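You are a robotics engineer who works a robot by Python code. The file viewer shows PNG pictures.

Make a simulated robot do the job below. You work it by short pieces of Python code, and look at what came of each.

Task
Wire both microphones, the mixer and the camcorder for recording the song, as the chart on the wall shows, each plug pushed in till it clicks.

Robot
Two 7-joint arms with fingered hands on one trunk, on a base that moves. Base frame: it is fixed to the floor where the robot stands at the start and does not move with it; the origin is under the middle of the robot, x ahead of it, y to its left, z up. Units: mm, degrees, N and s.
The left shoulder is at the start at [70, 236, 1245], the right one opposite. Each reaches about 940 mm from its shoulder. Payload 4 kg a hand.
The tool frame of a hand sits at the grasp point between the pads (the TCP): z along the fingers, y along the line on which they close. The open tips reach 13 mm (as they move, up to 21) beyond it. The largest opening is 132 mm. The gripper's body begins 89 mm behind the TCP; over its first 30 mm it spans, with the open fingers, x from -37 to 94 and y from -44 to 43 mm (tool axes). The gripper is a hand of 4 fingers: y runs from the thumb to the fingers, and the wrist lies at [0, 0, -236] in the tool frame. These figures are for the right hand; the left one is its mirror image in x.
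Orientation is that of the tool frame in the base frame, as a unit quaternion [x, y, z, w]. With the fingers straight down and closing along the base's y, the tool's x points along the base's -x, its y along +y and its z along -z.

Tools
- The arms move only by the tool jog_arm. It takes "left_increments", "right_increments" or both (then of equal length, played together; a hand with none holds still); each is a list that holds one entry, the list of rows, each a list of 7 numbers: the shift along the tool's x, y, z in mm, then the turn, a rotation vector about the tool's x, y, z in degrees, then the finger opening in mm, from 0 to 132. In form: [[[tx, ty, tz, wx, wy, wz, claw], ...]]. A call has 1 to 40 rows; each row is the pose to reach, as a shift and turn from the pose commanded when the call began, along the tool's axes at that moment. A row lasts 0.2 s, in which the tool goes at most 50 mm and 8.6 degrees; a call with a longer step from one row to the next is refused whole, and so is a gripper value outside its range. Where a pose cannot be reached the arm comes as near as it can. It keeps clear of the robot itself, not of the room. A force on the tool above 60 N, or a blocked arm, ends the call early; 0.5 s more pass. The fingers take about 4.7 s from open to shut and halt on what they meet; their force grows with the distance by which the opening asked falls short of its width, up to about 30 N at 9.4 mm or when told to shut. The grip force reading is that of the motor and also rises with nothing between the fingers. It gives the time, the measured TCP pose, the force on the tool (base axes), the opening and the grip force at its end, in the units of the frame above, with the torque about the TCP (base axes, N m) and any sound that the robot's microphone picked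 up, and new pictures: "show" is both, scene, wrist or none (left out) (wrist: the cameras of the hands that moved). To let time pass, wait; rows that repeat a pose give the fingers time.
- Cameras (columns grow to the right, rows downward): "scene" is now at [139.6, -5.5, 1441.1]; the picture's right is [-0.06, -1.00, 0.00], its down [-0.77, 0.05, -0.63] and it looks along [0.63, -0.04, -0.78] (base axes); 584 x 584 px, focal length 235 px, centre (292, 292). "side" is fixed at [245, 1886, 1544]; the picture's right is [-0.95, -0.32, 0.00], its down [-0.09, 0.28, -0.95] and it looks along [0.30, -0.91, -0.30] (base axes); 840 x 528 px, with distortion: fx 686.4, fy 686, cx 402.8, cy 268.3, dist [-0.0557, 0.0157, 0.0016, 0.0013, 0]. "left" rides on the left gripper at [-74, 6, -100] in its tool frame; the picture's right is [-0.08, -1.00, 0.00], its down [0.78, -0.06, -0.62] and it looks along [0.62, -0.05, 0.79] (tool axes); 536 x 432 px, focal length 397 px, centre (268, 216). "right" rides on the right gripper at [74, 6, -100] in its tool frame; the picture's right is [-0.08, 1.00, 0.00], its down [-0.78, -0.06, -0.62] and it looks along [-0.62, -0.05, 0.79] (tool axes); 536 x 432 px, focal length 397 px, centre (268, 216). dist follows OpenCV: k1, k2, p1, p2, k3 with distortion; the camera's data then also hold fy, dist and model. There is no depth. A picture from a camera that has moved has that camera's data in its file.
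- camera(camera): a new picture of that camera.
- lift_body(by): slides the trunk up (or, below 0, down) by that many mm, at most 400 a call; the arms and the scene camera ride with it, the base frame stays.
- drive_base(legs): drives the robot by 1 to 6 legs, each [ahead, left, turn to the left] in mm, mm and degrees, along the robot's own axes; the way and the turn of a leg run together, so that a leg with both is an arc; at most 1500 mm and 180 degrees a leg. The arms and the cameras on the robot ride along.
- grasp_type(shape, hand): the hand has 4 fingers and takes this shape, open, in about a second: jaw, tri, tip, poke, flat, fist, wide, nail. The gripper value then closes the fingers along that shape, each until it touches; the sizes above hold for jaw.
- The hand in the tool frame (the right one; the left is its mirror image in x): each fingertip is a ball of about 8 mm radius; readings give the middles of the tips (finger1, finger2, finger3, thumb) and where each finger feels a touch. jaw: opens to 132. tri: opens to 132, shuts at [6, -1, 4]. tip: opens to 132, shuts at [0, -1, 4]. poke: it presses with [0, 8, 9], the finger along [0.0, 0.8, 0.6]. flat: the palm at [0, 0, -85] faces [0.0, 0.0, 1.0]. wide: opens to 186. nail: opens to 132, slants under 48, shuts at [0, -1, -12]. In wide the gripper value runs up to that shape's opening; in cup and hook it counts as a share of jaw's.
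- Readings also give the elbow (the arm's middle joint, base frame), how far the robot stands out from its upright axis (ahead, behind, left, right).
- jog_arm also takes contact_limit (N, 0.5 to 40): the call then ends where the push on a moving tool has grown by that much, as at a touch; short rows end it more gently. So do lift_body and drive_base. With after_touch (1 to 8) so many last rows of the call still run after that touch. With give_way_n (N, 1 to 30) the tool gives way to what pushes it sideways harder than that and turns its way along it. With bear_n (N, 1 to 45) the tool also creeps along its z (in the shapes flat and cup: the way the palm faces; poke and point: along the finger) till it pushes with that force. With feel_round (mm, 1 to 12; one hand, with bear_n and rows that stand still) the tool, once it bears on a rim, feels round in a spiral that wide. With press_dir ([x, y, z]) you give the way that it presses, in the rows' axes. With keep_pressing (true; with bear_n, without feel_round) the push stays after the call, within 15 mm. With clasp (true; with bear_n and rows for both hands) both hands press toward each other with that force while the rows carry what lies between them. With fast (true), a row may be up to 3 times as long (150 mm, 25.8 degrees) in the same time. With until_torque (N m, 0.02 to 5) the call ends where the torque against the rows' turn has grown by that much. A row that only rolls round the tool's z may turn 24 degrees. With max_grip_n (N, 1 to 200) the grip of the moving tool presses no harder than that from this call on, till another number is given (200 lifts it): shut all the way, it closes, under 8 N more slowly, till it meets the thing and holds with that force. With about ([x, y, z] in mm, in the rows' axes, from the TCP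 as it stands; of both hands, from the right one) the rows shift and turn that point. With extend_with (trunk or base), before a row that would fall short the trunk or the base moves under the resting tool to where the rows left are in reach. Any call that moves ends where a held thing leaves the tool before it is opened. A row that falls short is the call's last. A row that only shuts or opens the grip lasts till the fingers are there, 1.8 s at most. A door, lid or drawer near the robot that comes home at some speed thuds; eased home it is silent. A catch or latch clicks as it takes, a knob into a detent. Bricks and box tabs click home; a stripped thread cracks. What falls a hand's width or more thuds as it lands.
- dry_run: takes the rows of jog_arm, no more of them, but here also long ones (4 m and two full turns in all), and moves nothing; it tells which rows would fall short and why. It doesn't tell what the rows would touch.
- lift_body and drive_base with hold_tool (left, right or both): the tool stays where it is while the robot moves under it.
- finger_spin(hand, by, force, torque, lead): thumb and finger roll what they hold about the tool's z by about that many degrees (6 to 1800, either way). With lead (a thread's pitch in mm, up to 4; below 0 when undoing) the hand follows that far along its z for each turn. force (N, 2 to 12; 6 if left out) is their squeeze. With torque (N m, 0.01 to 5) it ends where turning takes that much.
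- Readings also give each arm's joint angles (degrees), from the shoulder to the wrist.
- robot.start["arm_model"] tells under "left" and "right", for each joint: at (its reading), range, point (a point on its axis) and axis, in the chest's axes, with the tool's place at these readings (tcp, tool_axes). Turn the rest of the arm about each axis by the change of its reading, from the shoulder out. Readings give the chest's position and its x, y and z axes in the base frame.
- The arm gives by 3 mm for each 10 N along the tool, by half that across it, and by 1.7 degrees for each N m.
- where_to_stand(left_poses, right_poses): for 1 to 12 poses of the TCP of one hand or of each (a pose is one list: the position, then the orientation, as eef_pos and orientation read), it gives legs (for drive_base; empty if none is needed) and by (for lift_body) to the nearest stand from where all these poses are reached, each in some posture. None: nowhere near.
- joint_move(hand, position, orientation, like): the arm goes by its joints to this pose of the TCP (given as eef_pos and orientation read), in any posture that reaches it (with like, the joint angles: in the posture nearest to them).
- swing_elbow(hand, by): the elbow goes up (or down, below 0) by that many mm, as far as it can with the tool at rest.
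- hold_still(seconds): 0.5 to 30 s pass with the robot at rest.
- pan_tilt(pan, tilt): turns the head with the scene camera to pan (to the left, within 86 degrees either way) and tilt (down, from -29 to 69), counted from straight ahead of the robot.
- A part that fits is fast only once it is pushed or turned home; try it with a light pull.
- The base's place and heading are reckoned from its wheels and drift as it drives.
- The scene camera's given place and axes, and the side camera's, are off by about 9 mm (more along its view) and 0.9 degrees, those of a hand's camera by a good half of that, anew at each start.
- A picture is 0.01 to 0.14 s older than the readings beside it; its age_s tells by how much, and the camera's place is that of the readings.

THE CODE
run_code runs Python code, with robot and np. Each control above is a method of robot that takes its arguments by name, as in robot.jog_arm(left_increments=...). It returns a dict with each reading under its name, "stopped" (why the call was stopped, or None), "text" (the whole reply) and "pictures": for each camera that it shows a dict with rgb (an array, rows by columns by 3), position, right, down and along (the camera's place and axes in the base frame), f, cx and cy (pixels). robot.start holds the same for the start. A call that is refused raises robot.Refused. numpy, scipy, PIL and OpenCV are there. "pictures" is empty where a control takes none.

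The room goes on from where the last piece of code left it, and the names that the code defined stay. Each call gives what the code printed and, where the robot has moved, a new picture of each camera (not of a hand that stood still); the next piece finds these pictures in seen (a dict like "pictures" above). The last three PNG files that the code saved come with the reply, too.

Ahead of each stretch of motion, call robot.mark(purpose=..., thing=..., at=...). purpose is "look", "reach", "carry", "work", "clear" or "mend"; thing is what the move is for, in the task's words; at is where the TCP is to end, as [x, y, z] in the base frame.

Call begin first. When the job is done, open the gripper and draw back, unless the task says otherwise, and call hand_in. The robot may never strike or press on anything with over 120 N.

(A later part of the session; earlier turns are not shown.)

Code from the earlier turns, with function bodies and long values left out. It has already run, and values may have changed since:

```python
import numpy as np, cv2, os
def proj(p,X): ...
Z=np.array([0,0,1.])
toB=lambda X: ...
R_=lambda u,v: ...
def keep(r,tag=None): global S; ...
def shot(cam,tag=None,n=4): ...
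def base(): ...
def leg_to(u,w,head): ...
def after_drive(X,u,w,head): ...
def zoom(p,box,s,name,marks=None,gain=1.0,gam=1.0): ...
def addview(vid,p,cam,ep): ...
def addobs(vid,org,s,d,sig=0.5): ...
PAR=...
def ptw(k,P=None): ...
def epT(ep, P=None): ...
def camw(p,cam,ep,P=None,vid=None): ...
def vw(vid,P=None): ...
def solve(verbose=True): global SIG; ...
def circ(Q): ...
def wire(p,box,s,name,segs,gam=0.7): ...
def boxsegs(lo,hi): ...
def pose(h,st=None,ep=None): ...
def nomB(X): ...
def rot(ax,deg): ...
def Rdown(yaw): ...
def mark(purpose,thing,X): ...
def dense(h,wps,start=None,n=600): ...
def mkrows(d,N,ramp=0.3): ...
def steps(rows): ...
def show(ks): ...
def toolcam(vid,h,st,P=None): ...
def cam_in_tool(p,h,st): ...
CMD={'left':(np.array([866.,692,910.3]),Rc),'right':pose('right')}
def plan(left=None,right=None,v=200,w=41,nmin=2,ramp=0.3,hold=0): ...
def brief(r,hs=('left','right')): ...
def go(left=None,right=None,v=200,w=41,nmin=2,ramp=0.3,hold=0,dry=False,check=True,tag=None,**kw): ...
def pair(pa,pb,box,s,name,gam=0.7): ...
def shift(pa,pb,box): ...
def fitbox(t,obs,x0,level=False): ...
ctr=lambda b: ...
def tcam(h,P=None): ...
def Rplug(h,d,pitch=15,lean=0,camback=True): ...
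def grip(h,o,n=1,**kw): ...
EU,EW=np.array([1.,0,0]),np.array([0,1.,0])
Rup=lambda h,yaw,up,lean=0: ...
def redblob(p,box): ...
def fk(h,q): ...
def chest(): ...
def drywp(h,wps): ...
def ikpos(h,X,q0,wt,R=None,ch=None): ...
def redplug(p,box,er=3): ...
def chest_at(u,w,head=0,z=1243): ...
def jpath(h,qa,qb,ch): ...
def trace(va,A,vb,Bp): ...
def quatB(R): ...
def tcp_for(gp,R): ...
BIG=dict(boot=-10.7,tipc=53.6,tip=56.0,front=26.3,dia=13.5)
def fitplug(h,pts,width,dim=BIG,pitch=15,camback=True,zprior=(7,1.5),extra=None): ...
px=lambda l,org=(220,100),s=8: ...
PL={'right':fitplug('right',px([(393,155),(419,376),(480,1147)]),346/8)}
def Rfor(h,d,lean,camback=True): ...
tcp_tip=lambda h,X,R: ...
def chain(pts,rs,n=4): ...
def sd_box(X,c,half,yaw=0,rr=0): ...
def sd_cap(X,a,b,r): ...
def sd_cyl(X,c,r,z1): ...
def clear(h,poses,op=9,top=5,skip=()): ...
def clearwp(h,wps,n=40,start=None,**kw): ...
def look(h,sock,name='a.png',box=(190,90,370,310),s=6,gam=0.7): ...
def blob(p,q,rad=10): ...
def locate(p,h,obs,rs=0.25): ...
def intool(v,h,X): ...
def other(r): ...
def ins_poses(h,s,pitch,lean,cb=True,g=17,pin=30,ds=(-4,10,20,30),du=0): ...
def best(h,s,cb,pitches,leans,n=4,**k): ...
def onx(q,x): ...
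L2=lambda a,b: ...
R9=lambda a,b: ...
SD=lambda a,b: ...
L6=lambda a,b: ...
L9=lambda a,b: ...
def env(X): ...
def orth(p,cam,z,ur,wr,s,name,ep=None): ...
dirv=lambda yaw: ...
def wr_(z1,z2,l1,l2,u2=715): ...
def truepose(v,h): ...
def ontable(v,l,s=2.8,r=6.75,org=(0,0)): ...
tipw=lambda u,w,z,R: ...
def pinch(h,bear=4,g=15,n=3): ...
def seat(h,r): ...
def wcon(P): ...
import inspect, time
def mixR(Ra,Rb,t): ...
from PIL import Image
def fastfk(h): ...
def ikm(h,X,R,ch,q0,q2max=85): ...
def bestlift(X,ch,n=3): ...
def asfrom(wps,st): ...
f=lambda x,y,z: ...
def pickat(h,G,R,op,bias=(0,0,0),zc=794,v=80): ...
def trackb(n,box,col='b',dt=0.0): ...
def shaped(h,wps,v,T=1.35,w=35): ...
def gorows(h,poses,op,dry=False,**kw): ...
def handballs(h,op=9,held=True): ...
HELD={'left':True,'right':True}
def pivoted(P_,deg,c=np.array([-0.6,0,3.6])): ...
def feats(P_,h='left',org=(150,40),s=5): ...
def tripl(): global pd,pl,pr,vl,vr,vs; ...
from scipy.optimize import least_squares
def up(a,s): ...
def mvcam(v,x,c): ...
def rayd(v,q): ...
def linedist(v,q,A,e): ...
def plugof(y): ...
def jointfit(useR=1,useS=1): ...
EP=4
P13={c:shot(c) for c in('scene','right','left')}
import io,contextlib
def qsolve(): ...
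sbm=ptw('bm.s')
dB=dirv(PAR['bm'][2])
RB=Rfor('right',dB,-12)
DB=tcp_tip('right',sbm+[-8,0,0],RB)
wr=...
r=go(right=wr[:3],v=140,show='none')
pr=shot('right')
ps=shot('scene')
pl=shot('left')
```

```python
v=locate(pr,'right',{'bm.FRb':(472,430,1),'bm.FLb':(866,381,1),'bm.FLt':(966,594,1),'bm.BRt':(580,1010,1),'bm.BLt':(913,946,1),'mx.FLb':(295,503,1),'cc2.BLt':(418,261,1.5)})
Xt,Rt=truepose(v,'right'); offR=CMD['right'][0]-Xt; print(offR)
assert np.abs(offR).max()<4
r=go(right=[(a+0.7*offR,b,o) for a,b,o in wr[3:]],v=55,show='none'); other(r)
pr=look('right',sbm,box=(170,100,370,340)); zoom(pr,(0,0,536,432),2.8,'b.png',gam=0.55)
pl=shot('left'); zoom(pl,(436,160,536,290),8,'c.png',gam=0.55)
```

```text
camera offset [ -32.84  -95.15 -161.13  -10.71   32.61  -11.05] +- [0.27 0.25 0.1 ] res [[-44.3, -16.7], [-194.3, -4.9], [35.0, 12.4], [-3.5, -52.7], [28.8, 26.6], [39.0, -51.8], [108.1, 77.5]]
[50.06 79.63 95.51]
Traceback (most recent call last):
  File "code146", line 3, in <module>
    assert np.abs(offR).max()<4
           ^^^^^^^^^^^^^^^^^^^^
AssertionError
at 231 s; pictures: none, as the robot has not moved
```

```python
def sc_(d,s=2.8,org=(0,0)): return {k:(*px([q[:2]],org,s)[0],*q[2:]) for k,q in d.items()}
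v=locate(pr,'right',sc_({'bm.FRb':(472,430,1),'bm.FLb':(866,381,1),'bm.FLt':(966,594,1),'bm.BRt':(580,1010,1),'bm.BLt':(913,946,1),'mx.FLb':(295,503,1),'cc2.BLt':(418,261,1.5)}))
Xt,Rt=truepose(v,'right'); offR=CMD['right'][0]-Xt; print(offR)
assert np.abs(offR).max()<4
r=go(right=[(a+0.7*offR,b,o) for a,b,o in wr[3:]],v=55,show='none'); other(r)
pr=look('right',sbm,box=(170,100,370,340)); zoom(pr,(0,0,536,432),2.8,'b.png',gam=0.55)
pl=shot('left'); zoom(pl,(436,160,536,290),8,'c.png',gam=0.55)
```

```text
camera offset [-2.68  1.35  0.19 -0.1  -0.11 -0.09] +- [0.58 0.25 0.65] res [[-0.6, 1.0], [-0.7, -0.6], [-0.5, 0.4], [-0.4, 0.3], [1.1, 0.2], [0.1, -0.9], [1.6, -0.5]]
[ 2.49 -0.61  0.24]
t 233.6 stopped: None {'right_touch': [None, [0.2, 7.5, 4.9], None, [0.4, -7.1, 4.8]]}
  right [921.42 817.22 825.3 ] cmd [922.45 817.33 825.53] F [ 0.01 -0.61 -0.1 ] T [-18. -13. -10.] open 10.9 grip 14.5 q [90.7, -6.1, -116.1, 62.4, -54.3, 12.2, 81.6]
[]
tip-socket [-7.3  -0.76 -0.17] dir [57.3  -0.39 -0.13] pred px sock [ 660.17 1105.26] tip [ 649.07 1033.95]
at 234 s; pictures: scene, right, side, a.png, b.png, c.png
```

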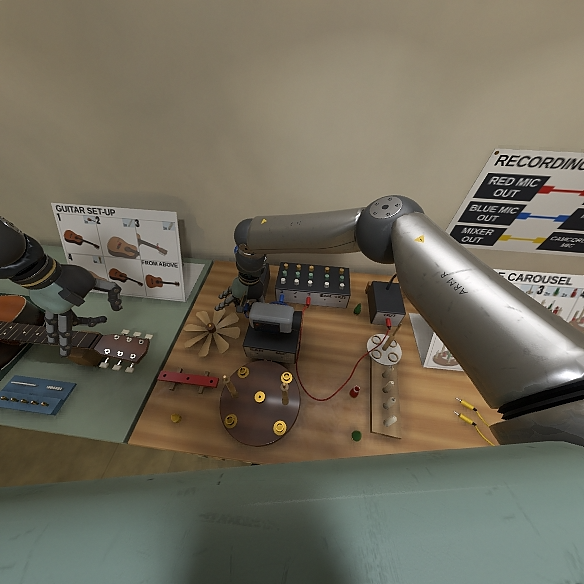

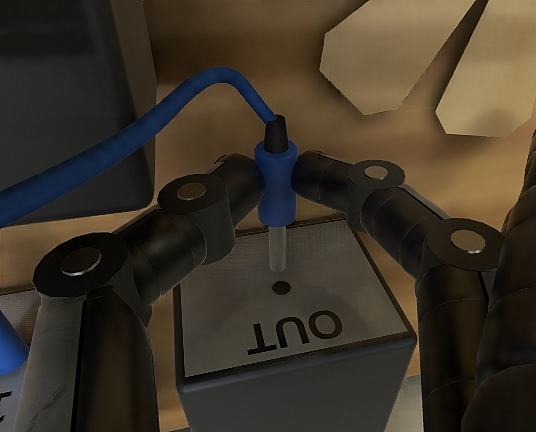

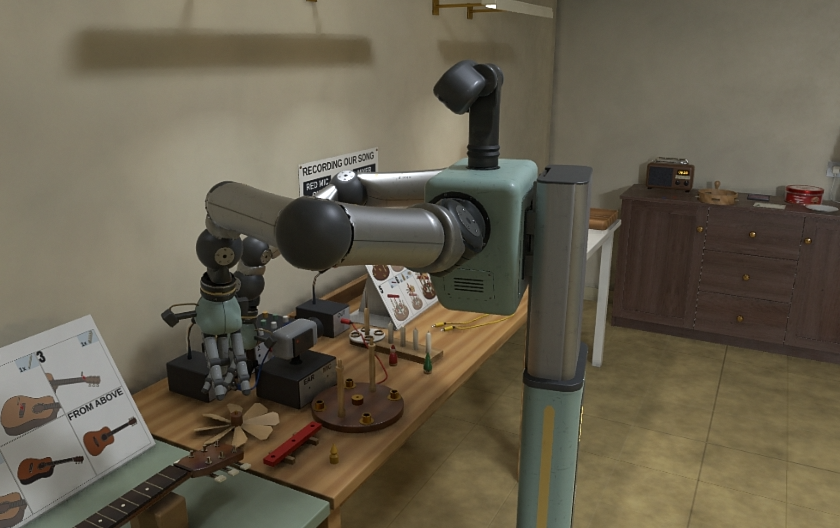

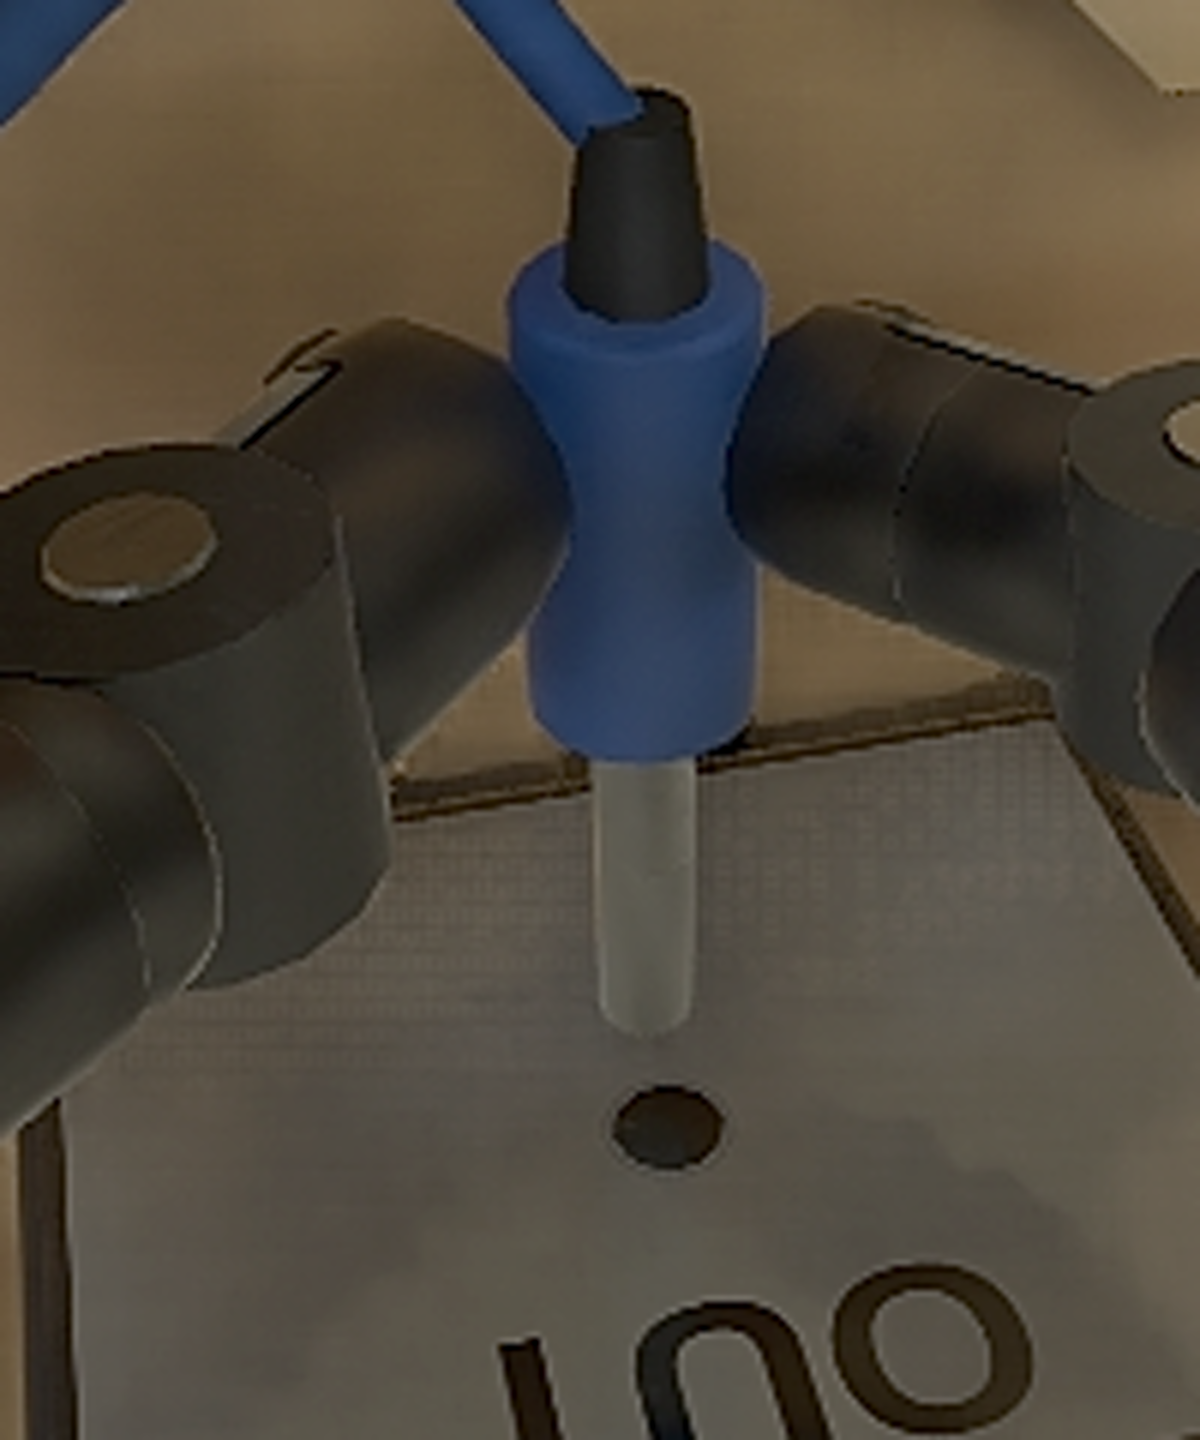

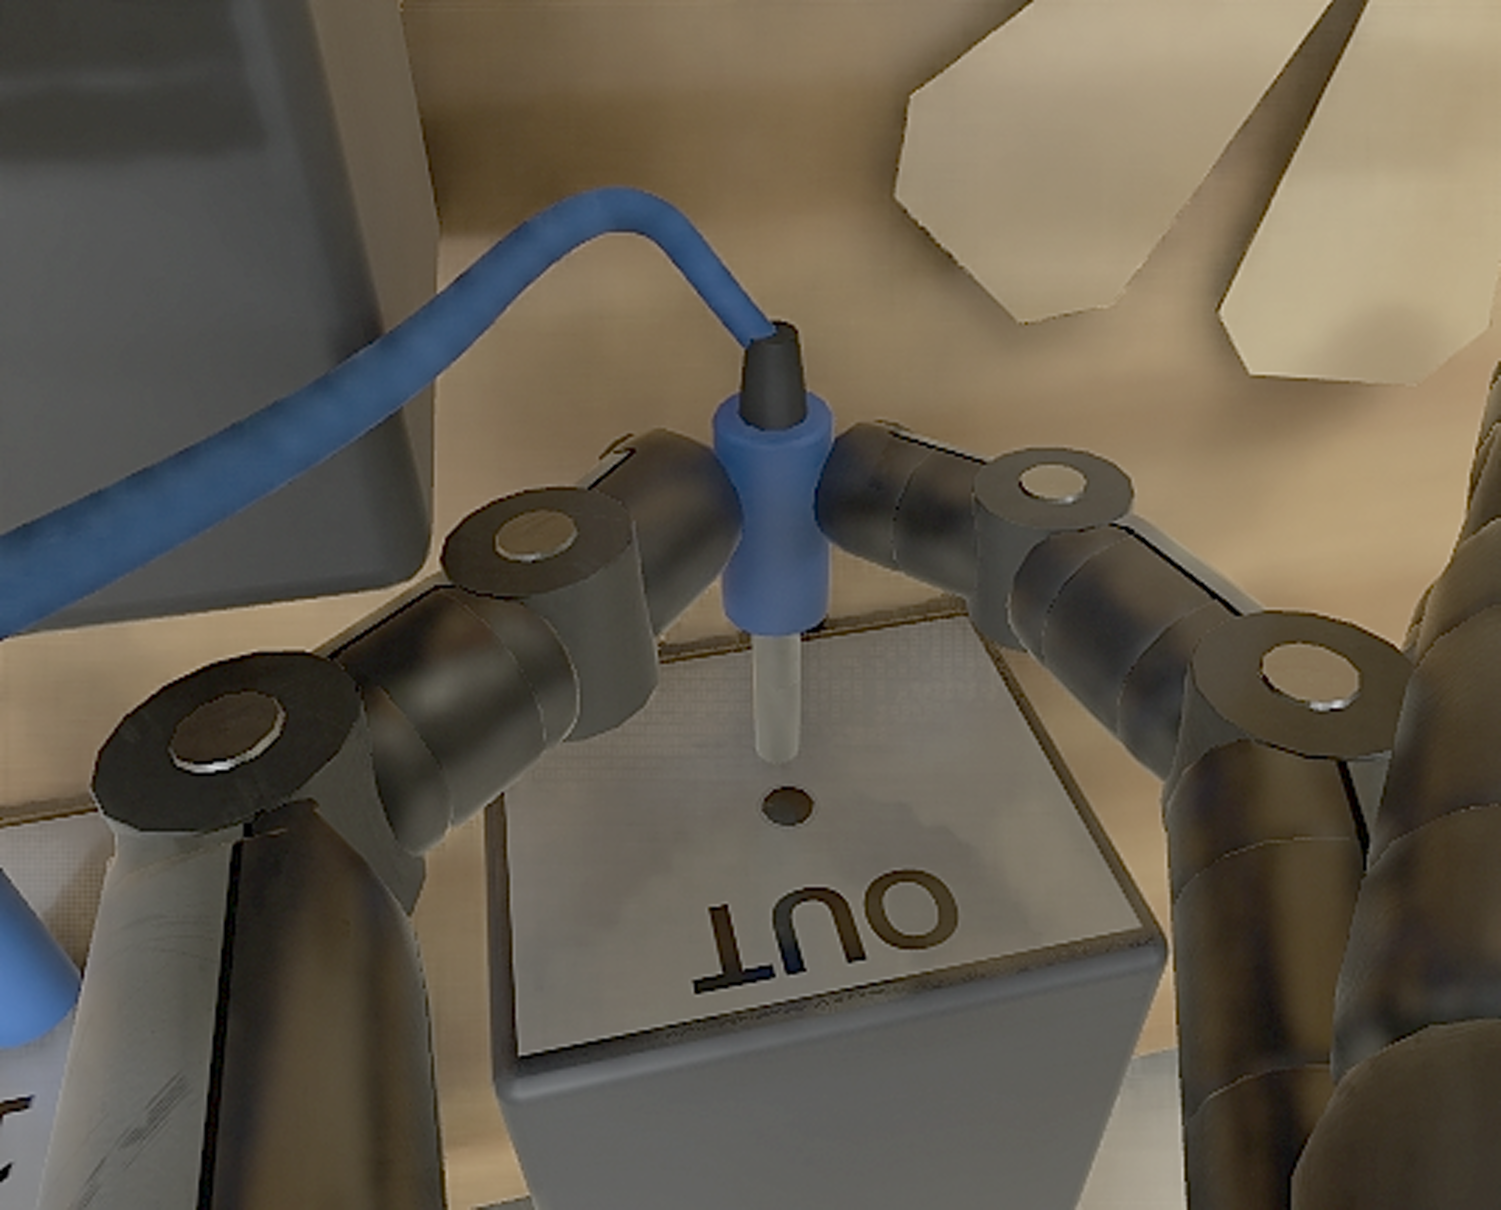

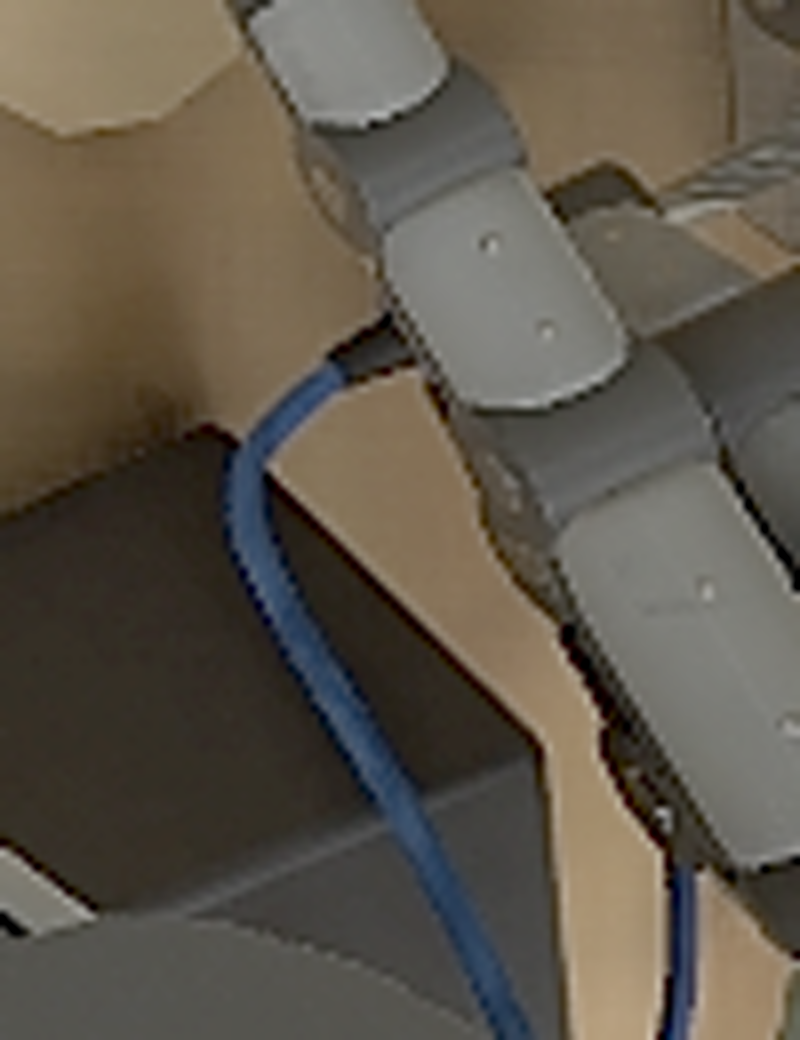

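```python
def plugfit2(h,obs,org,s,dim,zp,y0,rp=3.17,rt=1.8,sh=2.7,rb=2.8):
    c=tcam(h); sg=y0[5]; a=np.linspace(0,6.283,72); rr_=dim['dia']/2
    def mk(y):
        d=np.array([sg*np.cos(np.radians(y[3])),np.sin(np.radians(y[4])),np.sin(np.radians(y[3]))]); d/=np.linalg.norm(d); rear=np.array([0,y[1],y[2]])-y[0]*d
        return {'rear':rear,'d':d,'tip':rear+dim['tip']*d,'front':rear+dim['front']*d,'dim':dim}
    def ring(P_,t,r):
        d=P_['d']; e1=np.cross(d,[0,1,0]); e1/=np.linalg.norm(e1); e2=np.cross(d,e1)
        X=P_['rear']+t*d+r*(np.outer(np.cos(a),e1)+np.outer(np.sin(a),e2)); return (np.array([proj(c,x) for x in X])-org)*s
    def pred(y):
        P_=mk(y); B=ring(P_,dim['boot'],rb); Rr=ring(P_,0.8,rr_); F=ring(P_,dim['front'],rr_); T=np.vstack([ring(P_,dim['tip'],rt),ring(P_,dim['tip']-sh,rp)])
        return {'bootTop':B[:,1].min(),'rearL':Rr[:,0].min(),'rearR':Rr[:,0].max(),'rearY':Rr[:,1].mean(),'frontBot':F[:,1].max(),'frontL':F[:,0].min(),'frontR':F[:,0].max(),'tipBot':T[:,1].max(),'tipX':(T[:,0].min()+T[:,0].max())/2}
    sig={'bootTop':0.8,'rearY':0.6}
    def res(y):
        p=pred(y); return np.r_[[(p[k]-v_)/s/sig.get(k,0.35) for k,v_ in obs.items()],(y[2]-zp[0])/zp[1]]
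    o=least_squares(res,y0[:5]); print('plug',o.x,'res',o.fun.round(1)); return mk(o.x)
PL['right']=plugfit2('right',{'bootTop':87,'rearL':507,'rearR':768,'rearY':297,'frontBot':763,'frontL':529,'frontR':757,'tipBot':1036,'tipX':646},(170,100),6,BIG,(6.5,1),[9,0,6,3,-3,-1]); print(PL['right'])
def platefit(p,h,sock,du,pts,hole,wl,wr_):
    v0=camw(p,h,EP); X0_,R0_=truepose(v0,h); dw=np.cross(Z,du)
    def res(x):
        v,Q=mvcam(v0,x[:6],X0_); o=[x[:3]/2,x[3:6]/0.25,x[6:10]/0.4,(proj(v,sock)-hole)/0.2]
        for k,q in pts.items():
            X=sock+dw*((wl+x[6]) if k[0]=='L' else -(wr_+x[7]))+Z*((31+x[8]) if k[1]=='t' else -(35+x[9])); o.append((proj(v,X)-q)/0.4)
        return np.concatenate(o)
    o=least_squares(res,np.zeros(10)); v,Q=mvcam(v0,o.x[:6],X0_); print('pose',o.x,'+-',np.sqrt(np.diag(np.linalg.inv(o.jac.T@o.jac)))[:3],'res',o.fun[10:].round(1)); return truepose(v,h)
Xt,Rt=platefit(pr,'right',sbm,dB,sc_({'Rt':(518,1058),'Lt':(1143,930),'Lb':(967,615)}),px([(668,1127)],(170,100),6)[0],42,42)
e=Xt+Rt@PL['right']['tip']-sbm; print('tip-hole',e,'dir',np.degrees(Rt@PL['right']['d']),CMD['right'][0]-Xt)
```

```text
plug [10.6   0.04  4.92  3.15 -3.35] res [-1.7  0.3 -0.1  3.8 -2.2 -0.5  0.1  0.7  0.2 -1.6]
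{'rear': array([10.56,  0.66,  4.34]), 'd': array([-1.  , -0.06,  0.05]), 'tip': array([-45.26,  -2.61,   7.41]), 'front': array([-15.65,  -0.88,   5.78]), 'dim': {'boot': -10.7, 'tipc': 53.6, 'tip': 56.0, 'front': 26.3, 'dia': 13.5}}
pose [-2.98 -0.69  0.24 -0.13 -0.22  0.1  -0.65 -0.47  0.44  0.43] +- [0.69 0.25 0.59] res [-0.1  0.  -0.3  0.3  0.3 -1.   0.3  0.7]
tip-hole [-10.97  -1.21  -0.56] dir [57.27 -0.16 -1.54] [4.02 0.72 0.03]
at 234 s; pictures: none, as the robot has not moved
```

```python
ob={'bootTop':87,'rearL':507,'rearR':768,'rearY':297,'frontBot':763,'frontL':529,'frontR':757,'tipBot':1036,'tipX':646}
for fr,tp,bt in((27,57,-10),(27.5,57.5,-10),(28,58,-10),(28,58,-9)):
    P_=plugfit2('right',ob,(170,100),6,{'boot':bt,'front':fr,'tip':tp,'dia':13.5},(6.5,1),[9,0,6,3,-3,-1]); print(P_['tip'],Xt+Rt@P_['tip']-sbm)
```

```text
plug [10.97  0.04  5.07  3.69 -3.35] res [-0.5  0.2 -0.   1.9 -1.5 -0.3 -0.1  0.5  0.2 -1.4]
[-45.85  -2.64   8.03] [-10.36  -1.09  -1.16]
plug [10.85  0.05  5.59  3.81 -3.35] res [-0.8  0.4 -0.3  1.2 -0.6  0.  -0.4  0.2  0.2 -0.9]
[-46.47  -2.68   8.69] [-9.72 -0.96 -1.78]
plug [10.73  0.05  6.1   3.95 -3.35] res [-1.2  0.7 -0.5  0.5  0.3  0.4 -0.7 -0.2  0.2 -0.4]
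[-47.08  -2.71   9.35] [-9.09 -0.83 -2.41]
plug [11.38  0.05  5.46  3.95 -3.36] res [ 1.2  0.2 -0.  -0.8 -0.3  0.  -0.4  0.1  0.2 -1. ]
[-46.43  -2.68   8.67] [-9.76 -0.96 -1.76]
at 234 s; pictures: none, as the robot has not moved
```

```python
BIG2={'boot':-9.7,'front':27.5,'tip':57.5,'dia':13.5}
PL['right']=plugfit2('right',ob,(170,100),6,BIG2,(6.5,1),[9,0,6,3,-3,-1]); e=Xt+Rt@PL['right']['tip']-sbm
offR=CMD['right'][0]+CMD['right'][1]@PL['right']['tip']-(sbm+e); print(offR)
def at(h,sock,dep,R,off): return (tcp_tip(h,sock+dep*EU+off,R),R,0)
Ra,Rb_=Rfor('right',dB,-12),Rfor('right',dB,-13.5)
wr=[at('right',sbm,-3,Ra,offR-[0,0,0.3]),at('right',sbm,12,Rb_,offR-[0,0,0.3])]
HELD['right']=False; c_=clearwp('right',[(a-offR,b,o) for a,b,o in wr],start=(Xt,Rt),op=12); print(c_); assert c_[0][0]>5
mark('work','blue plug into blue mic OUT',wr[-1][0]+[18,0,0])
r=go(right=wr,v=12,contact_limit=4,show='none'); other(r); seat('right',r)
pr=look('right',sbm,box=(170,100,370,340))
```

```text
plug [11.05  0.05  5.39  3.82 -3.35] res [-0.1  0.3 -0.1  0.8 -0.8 -0.1 -0.3  0.3  0.2 -1.1]
[ 3.99  0.85 -0.17]
[(8.0, 'cc', 'thumb', 0), (9.4, 'cambody', 'cam', 39), (15.6, 'bmball', 'wrist', 39), (18.5, 'bm', 'side-1', 39), (24.8, 'fan', 'side+1', 14)]
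t 235.8 stopped: stopped in row 9 (right hand): the force on the tool changed by as much as was asked; the commanded pose now lies on the row's line, as far along as the tool got {'right_touch': [None, [0.0, 6.9, 4.8], None, [-0.3, -7.3, 4.6]], 'stopped in row 9 (right hand)': "the force on the tool changed by as much as was asked; the commanded pose now lies on the row's line, as far along as the tool got"}
  right [927.45 819.4  823.8 ] cmd [927.45 819.4  823.8 ] F [-1.16 -0.31 -0.8 ] T [ 8. 12.  0.] open 10.9 grip 15.0 q [90.6, -6.2, -116.2, 62.7, -53.6, 10.0, 81.5]
["stopped in row 9 (right hand): the force on the tool changed by as much as was asked; the commanded pose now lies on the row's line, as far along as the tool got"]
  tips [ 0.6 12.   3.6] [  0.3 -12.8   2.8] apart 24.8 angles [13, 18]
tip-socket [-0.68  1.89 -1.61] dir [57.3   0.06 -0.15] pred px sock [ 633.62 1038.5 ] tip [ 646.74 1016.04]
at 236 s; pictures: scene, right, side, a.png
```

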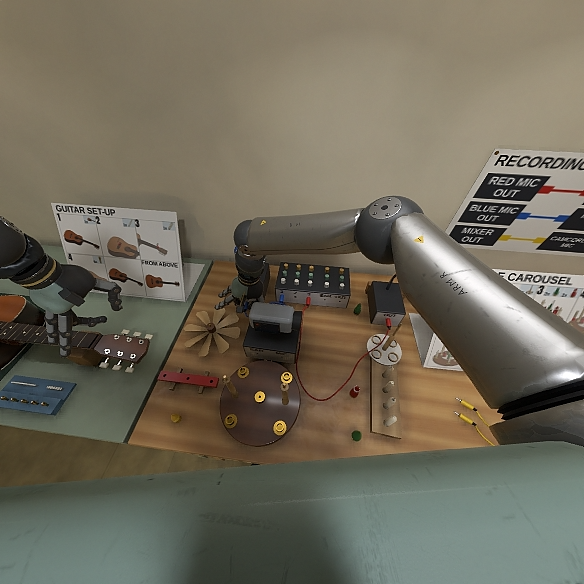

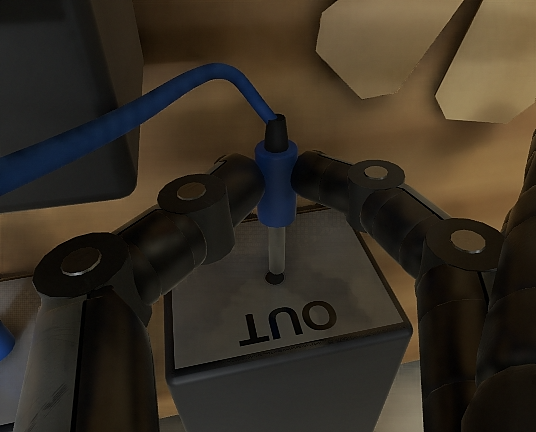

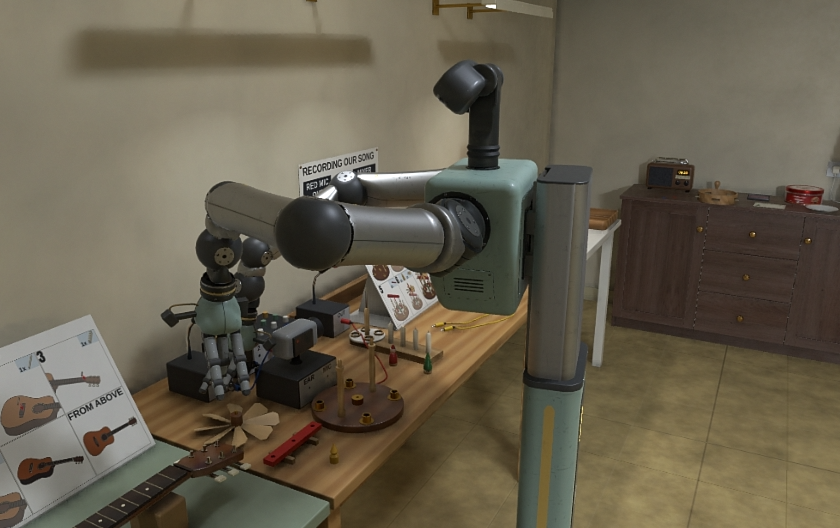

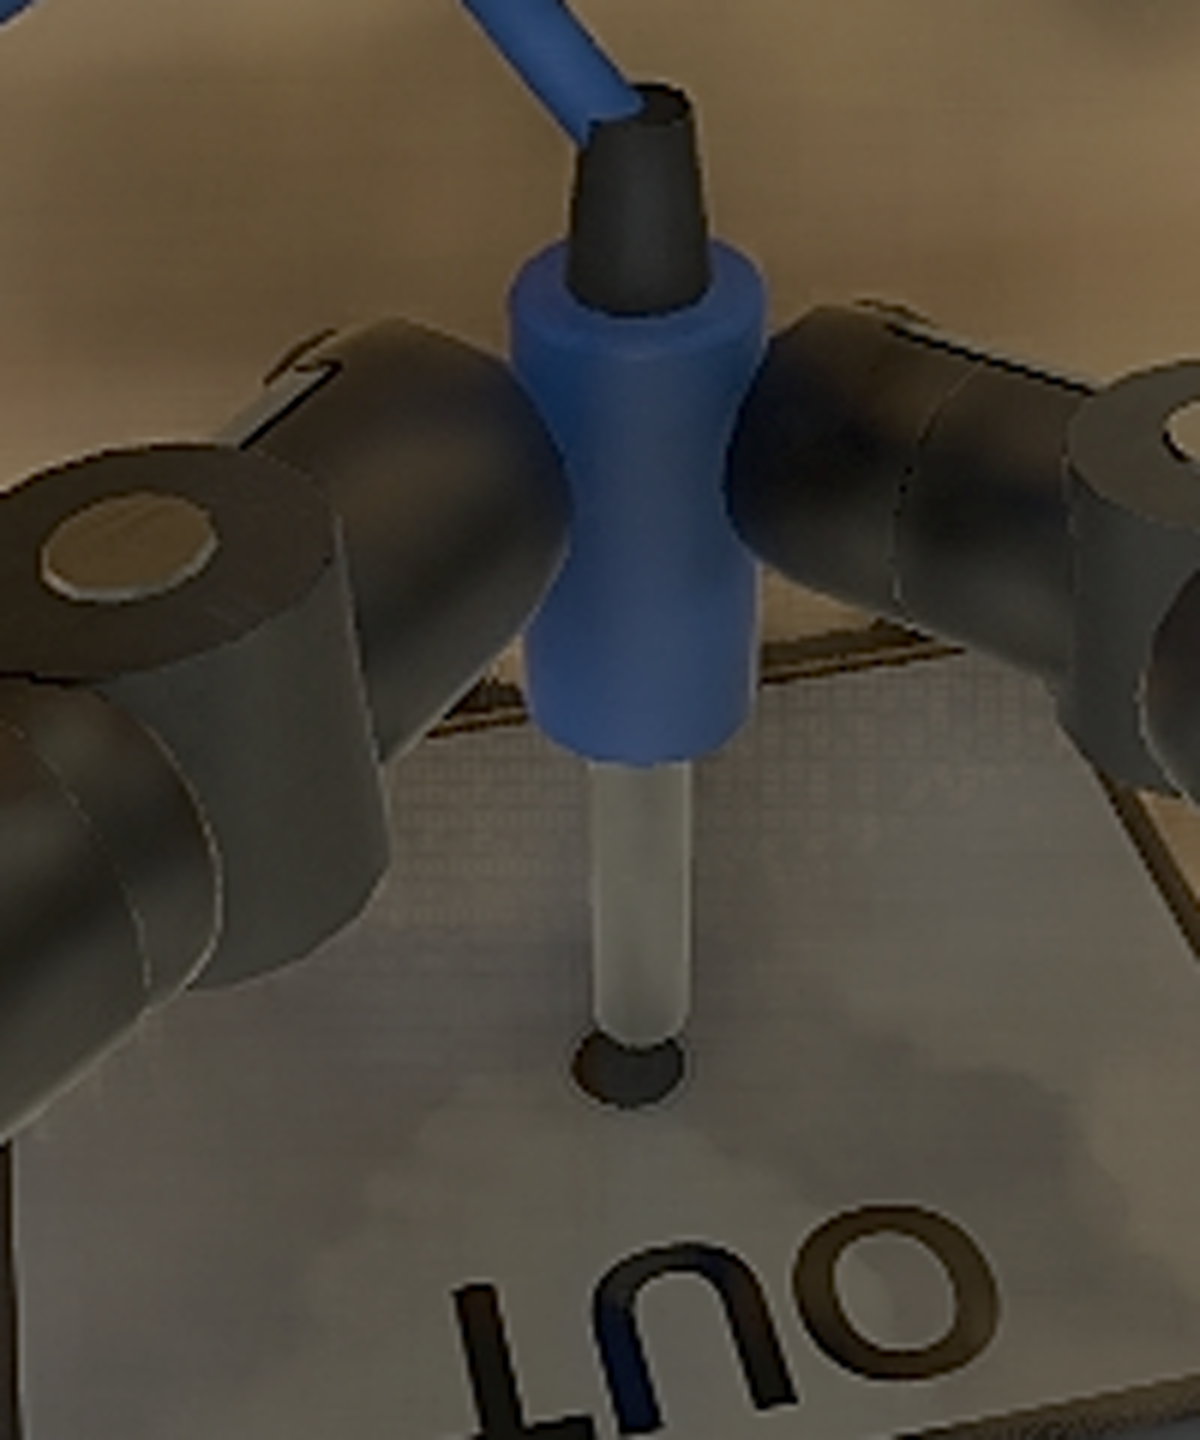

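```python
r=robot.hold_still(seconds=1.0); print({k:v for k,v in r.items() if 'right' in k and ('force' in k or 'torque' in k)})
pr=shot('right',n=10); zoom(pr,(140,190,440,400),5,'a.png',gam=0.5)
a=pr['rgb'][235:305,240:310].astype(float); a=(a-a.mean())*7+128
Image.fromarray(np.clip(up(a,14),0,255).astype(np.uint8)).save('b.png')
```

```text
{'right_wrist_force': [-0.4, -0.6, -0.2], 'right_mean force': [-1.19, 0.04, -0.17], 'right_torque': [0.0, -0.01, -0.01], 'right_grasp_force': 15.0}
at 237 s; pictures: scene, side, a.png, b.png
```

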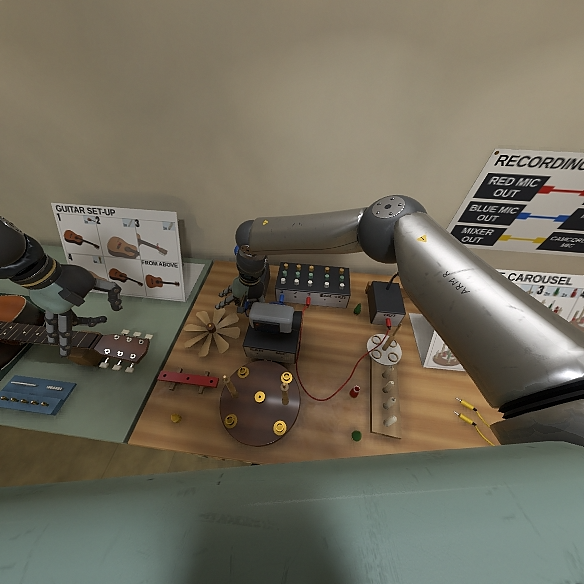

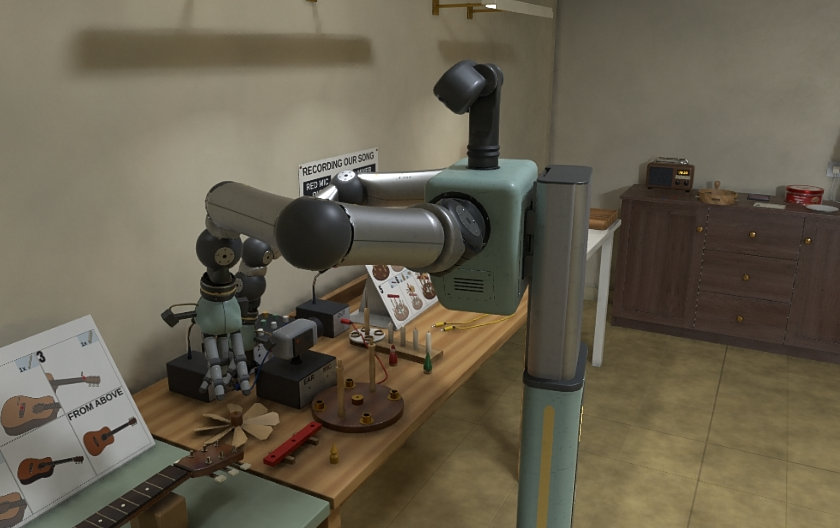

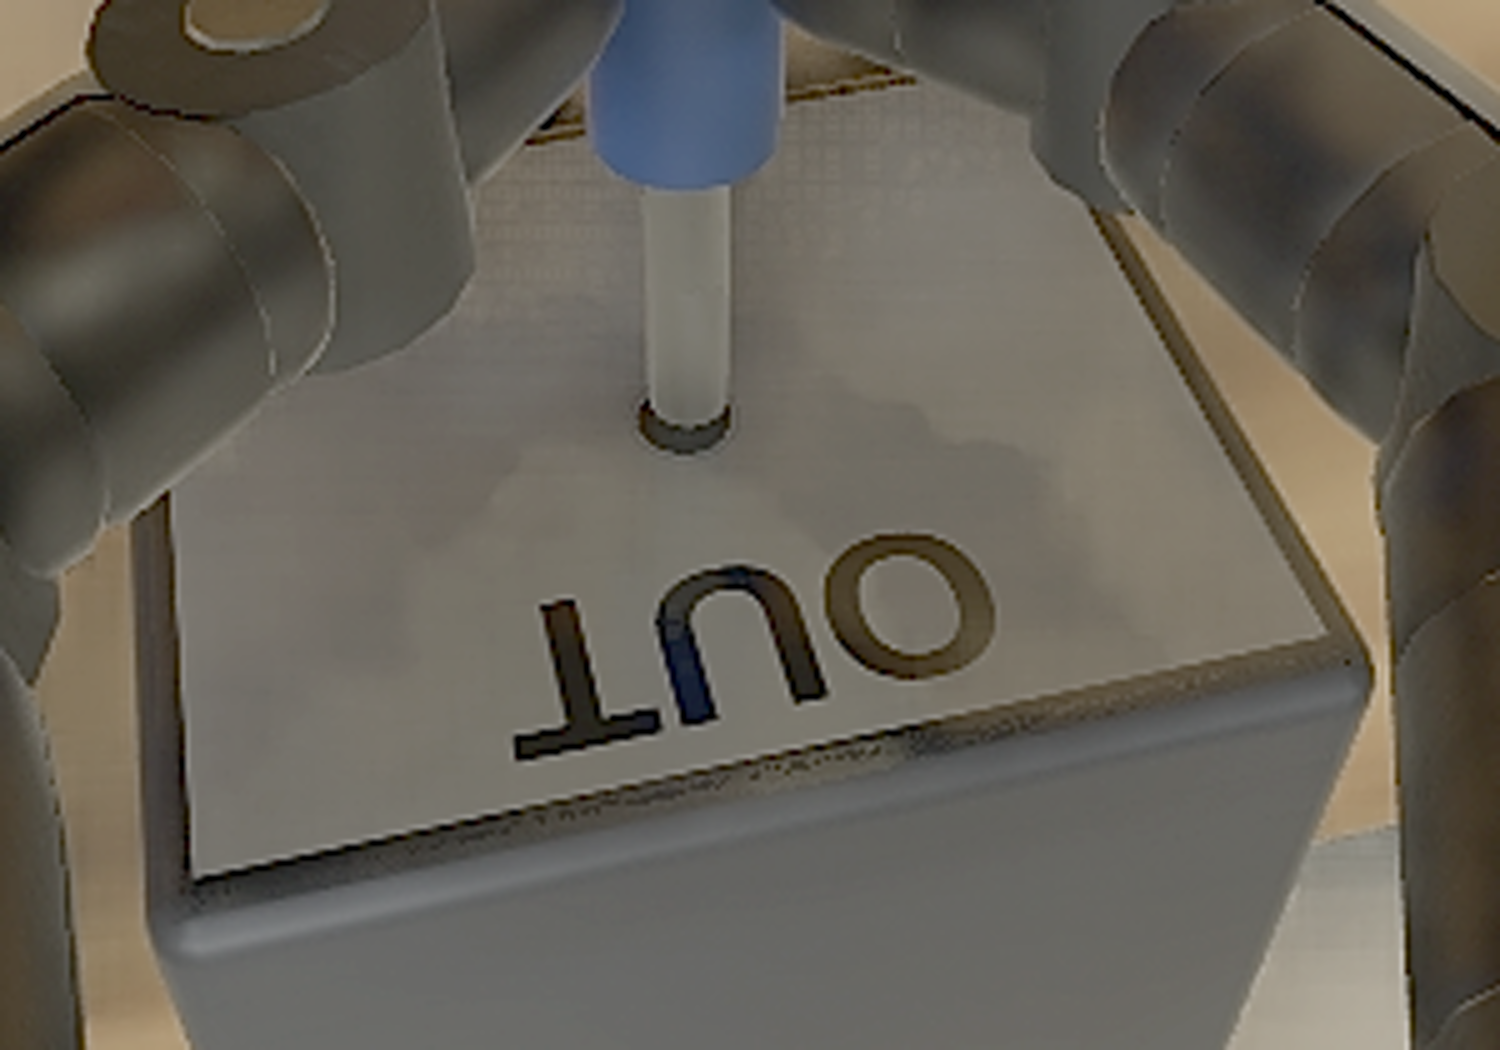

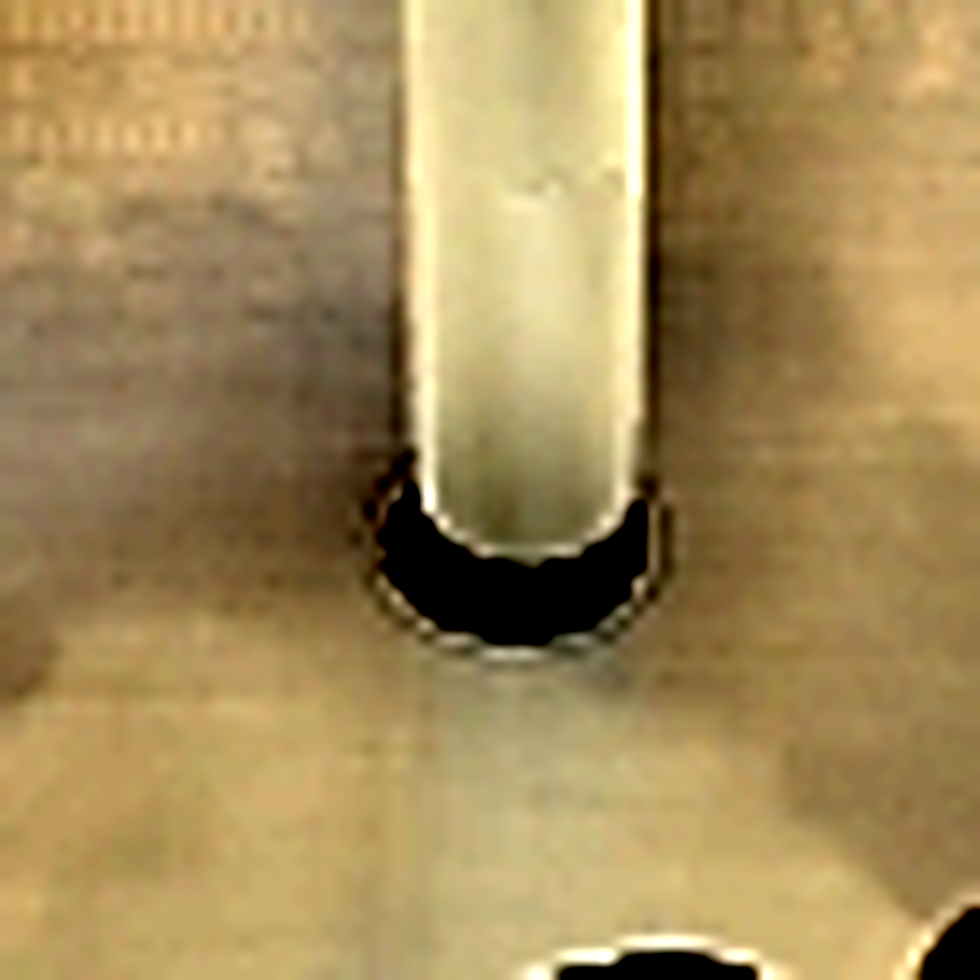

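```python
print(pose('right')[0],CMD['right'][0])
Xt,Rt=platefit(pr,'right',sbm,dB,sc_({'Rt':(192,881),'Lt':(1329,631)},5,(140,190)),px([(518,536)],(240,235),14)[0],41.5,41.5)
P_=plugfit2('right',{'bootTop':84,'rearL':508,'rearR':769,'rearY':295,'frontBot':766,'frontL':527,'frontR':755,'tipBot':1049,'tipX':642},(170,100),6,BIG2,(6.5,1),[9,0,6,3,-3,-1])
print(Xt,Xt+Rt@P_['tip']-sbm,Xt+Rt@P_['front']-sbm,np.degrees(Rt@P_['d']))
```

```text
[927.45 819.4  823.8 ] [927.45 819.4  823.8 ]
pose [-3.22 -0.57 -1.11  0.06 -0.03 -0.04 -0.43  0.09  0.05  0.  ] +- [0.72 0.24 0.61] res [-0.3  0.1  0.  -0.3  0.4  0.1]
plug [11.02  0.04  5.39  2.41 -3.73] res [-0.1  0.4 -0.2  0.8 -0.7 -0.1 -0.1  0.2  0.1 -1.1]
[926.39 818.13 824.5 ] [-1.68 -0.05  0.5 ] [-31.67   0.38  -0.32] [57.27 -0.81  1.56]
at 237 s; pictures: none, as the robot has not moved
```

```python
PL['right']=P_
t0=CMD['right'][0]+CMD['right'][1]@P_['tip']
Rb_=Rfor('right',dB,-13.5); Ra=mixR(CMD['right'][1],Rb_,0.3)
wr=[(tcp_tip('right',t0+[0,0,1.3],Ra),Ra,0),(tcp_tip('right',t0+[3,0,1.5],Ra),Ra,0),(tcp_tip('right',t0+[13,0,1.5],Rb_),Rb_,0)]
r=go(right=wr,v=9,contact_limit=5,show='none'); other(r); seat('right',r)
time.sleep(0.3)
pr=look('right',sbm,box=(170,100,370,340))
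```

```text
t 239.7 stopped: stopped in row 11 (right hand): the force on the tool changed by as much as was asked; the commanded pose now lies on the row's line, as far along as the tool got {'right_touch': [None, [0.1, 7.2, 5.1], None, [-0.6, -6.6, 5.1]], 'stopped in row 11 (right hand)': "the force on the tool changed by as much as was asked; the commanded pose now lies on the row's line, as far along as the tool got"}
  right [936.86 818.17 826.7 ] cmd [936.86 818.17 826.7 ] F [-2.22 -1.21  0.6 ] T [ 13. -18. -30.] open 10.9 grip 15.4 q [90.3, -5.2, -115.8, 60.9, -52.6, 12.1, 79.2]
["stopped in row 11 (right hand): the force on the tool changed by as much as was asked; the commanded pose now lies on the row's line, as far along as the tool got"]
  tips [ 0.6 12.   3.6] [  0.3 -12.8   2.8] apart 24.8 angles [17, 20]
tip-socket [8.65 0.58 1.49] dir [57.3  -0.22  0.06] pred px sock [622.47 897.34] tip [ 642.43 1029.19]
at 240 s; pictures: scene, right, side, a.png
```

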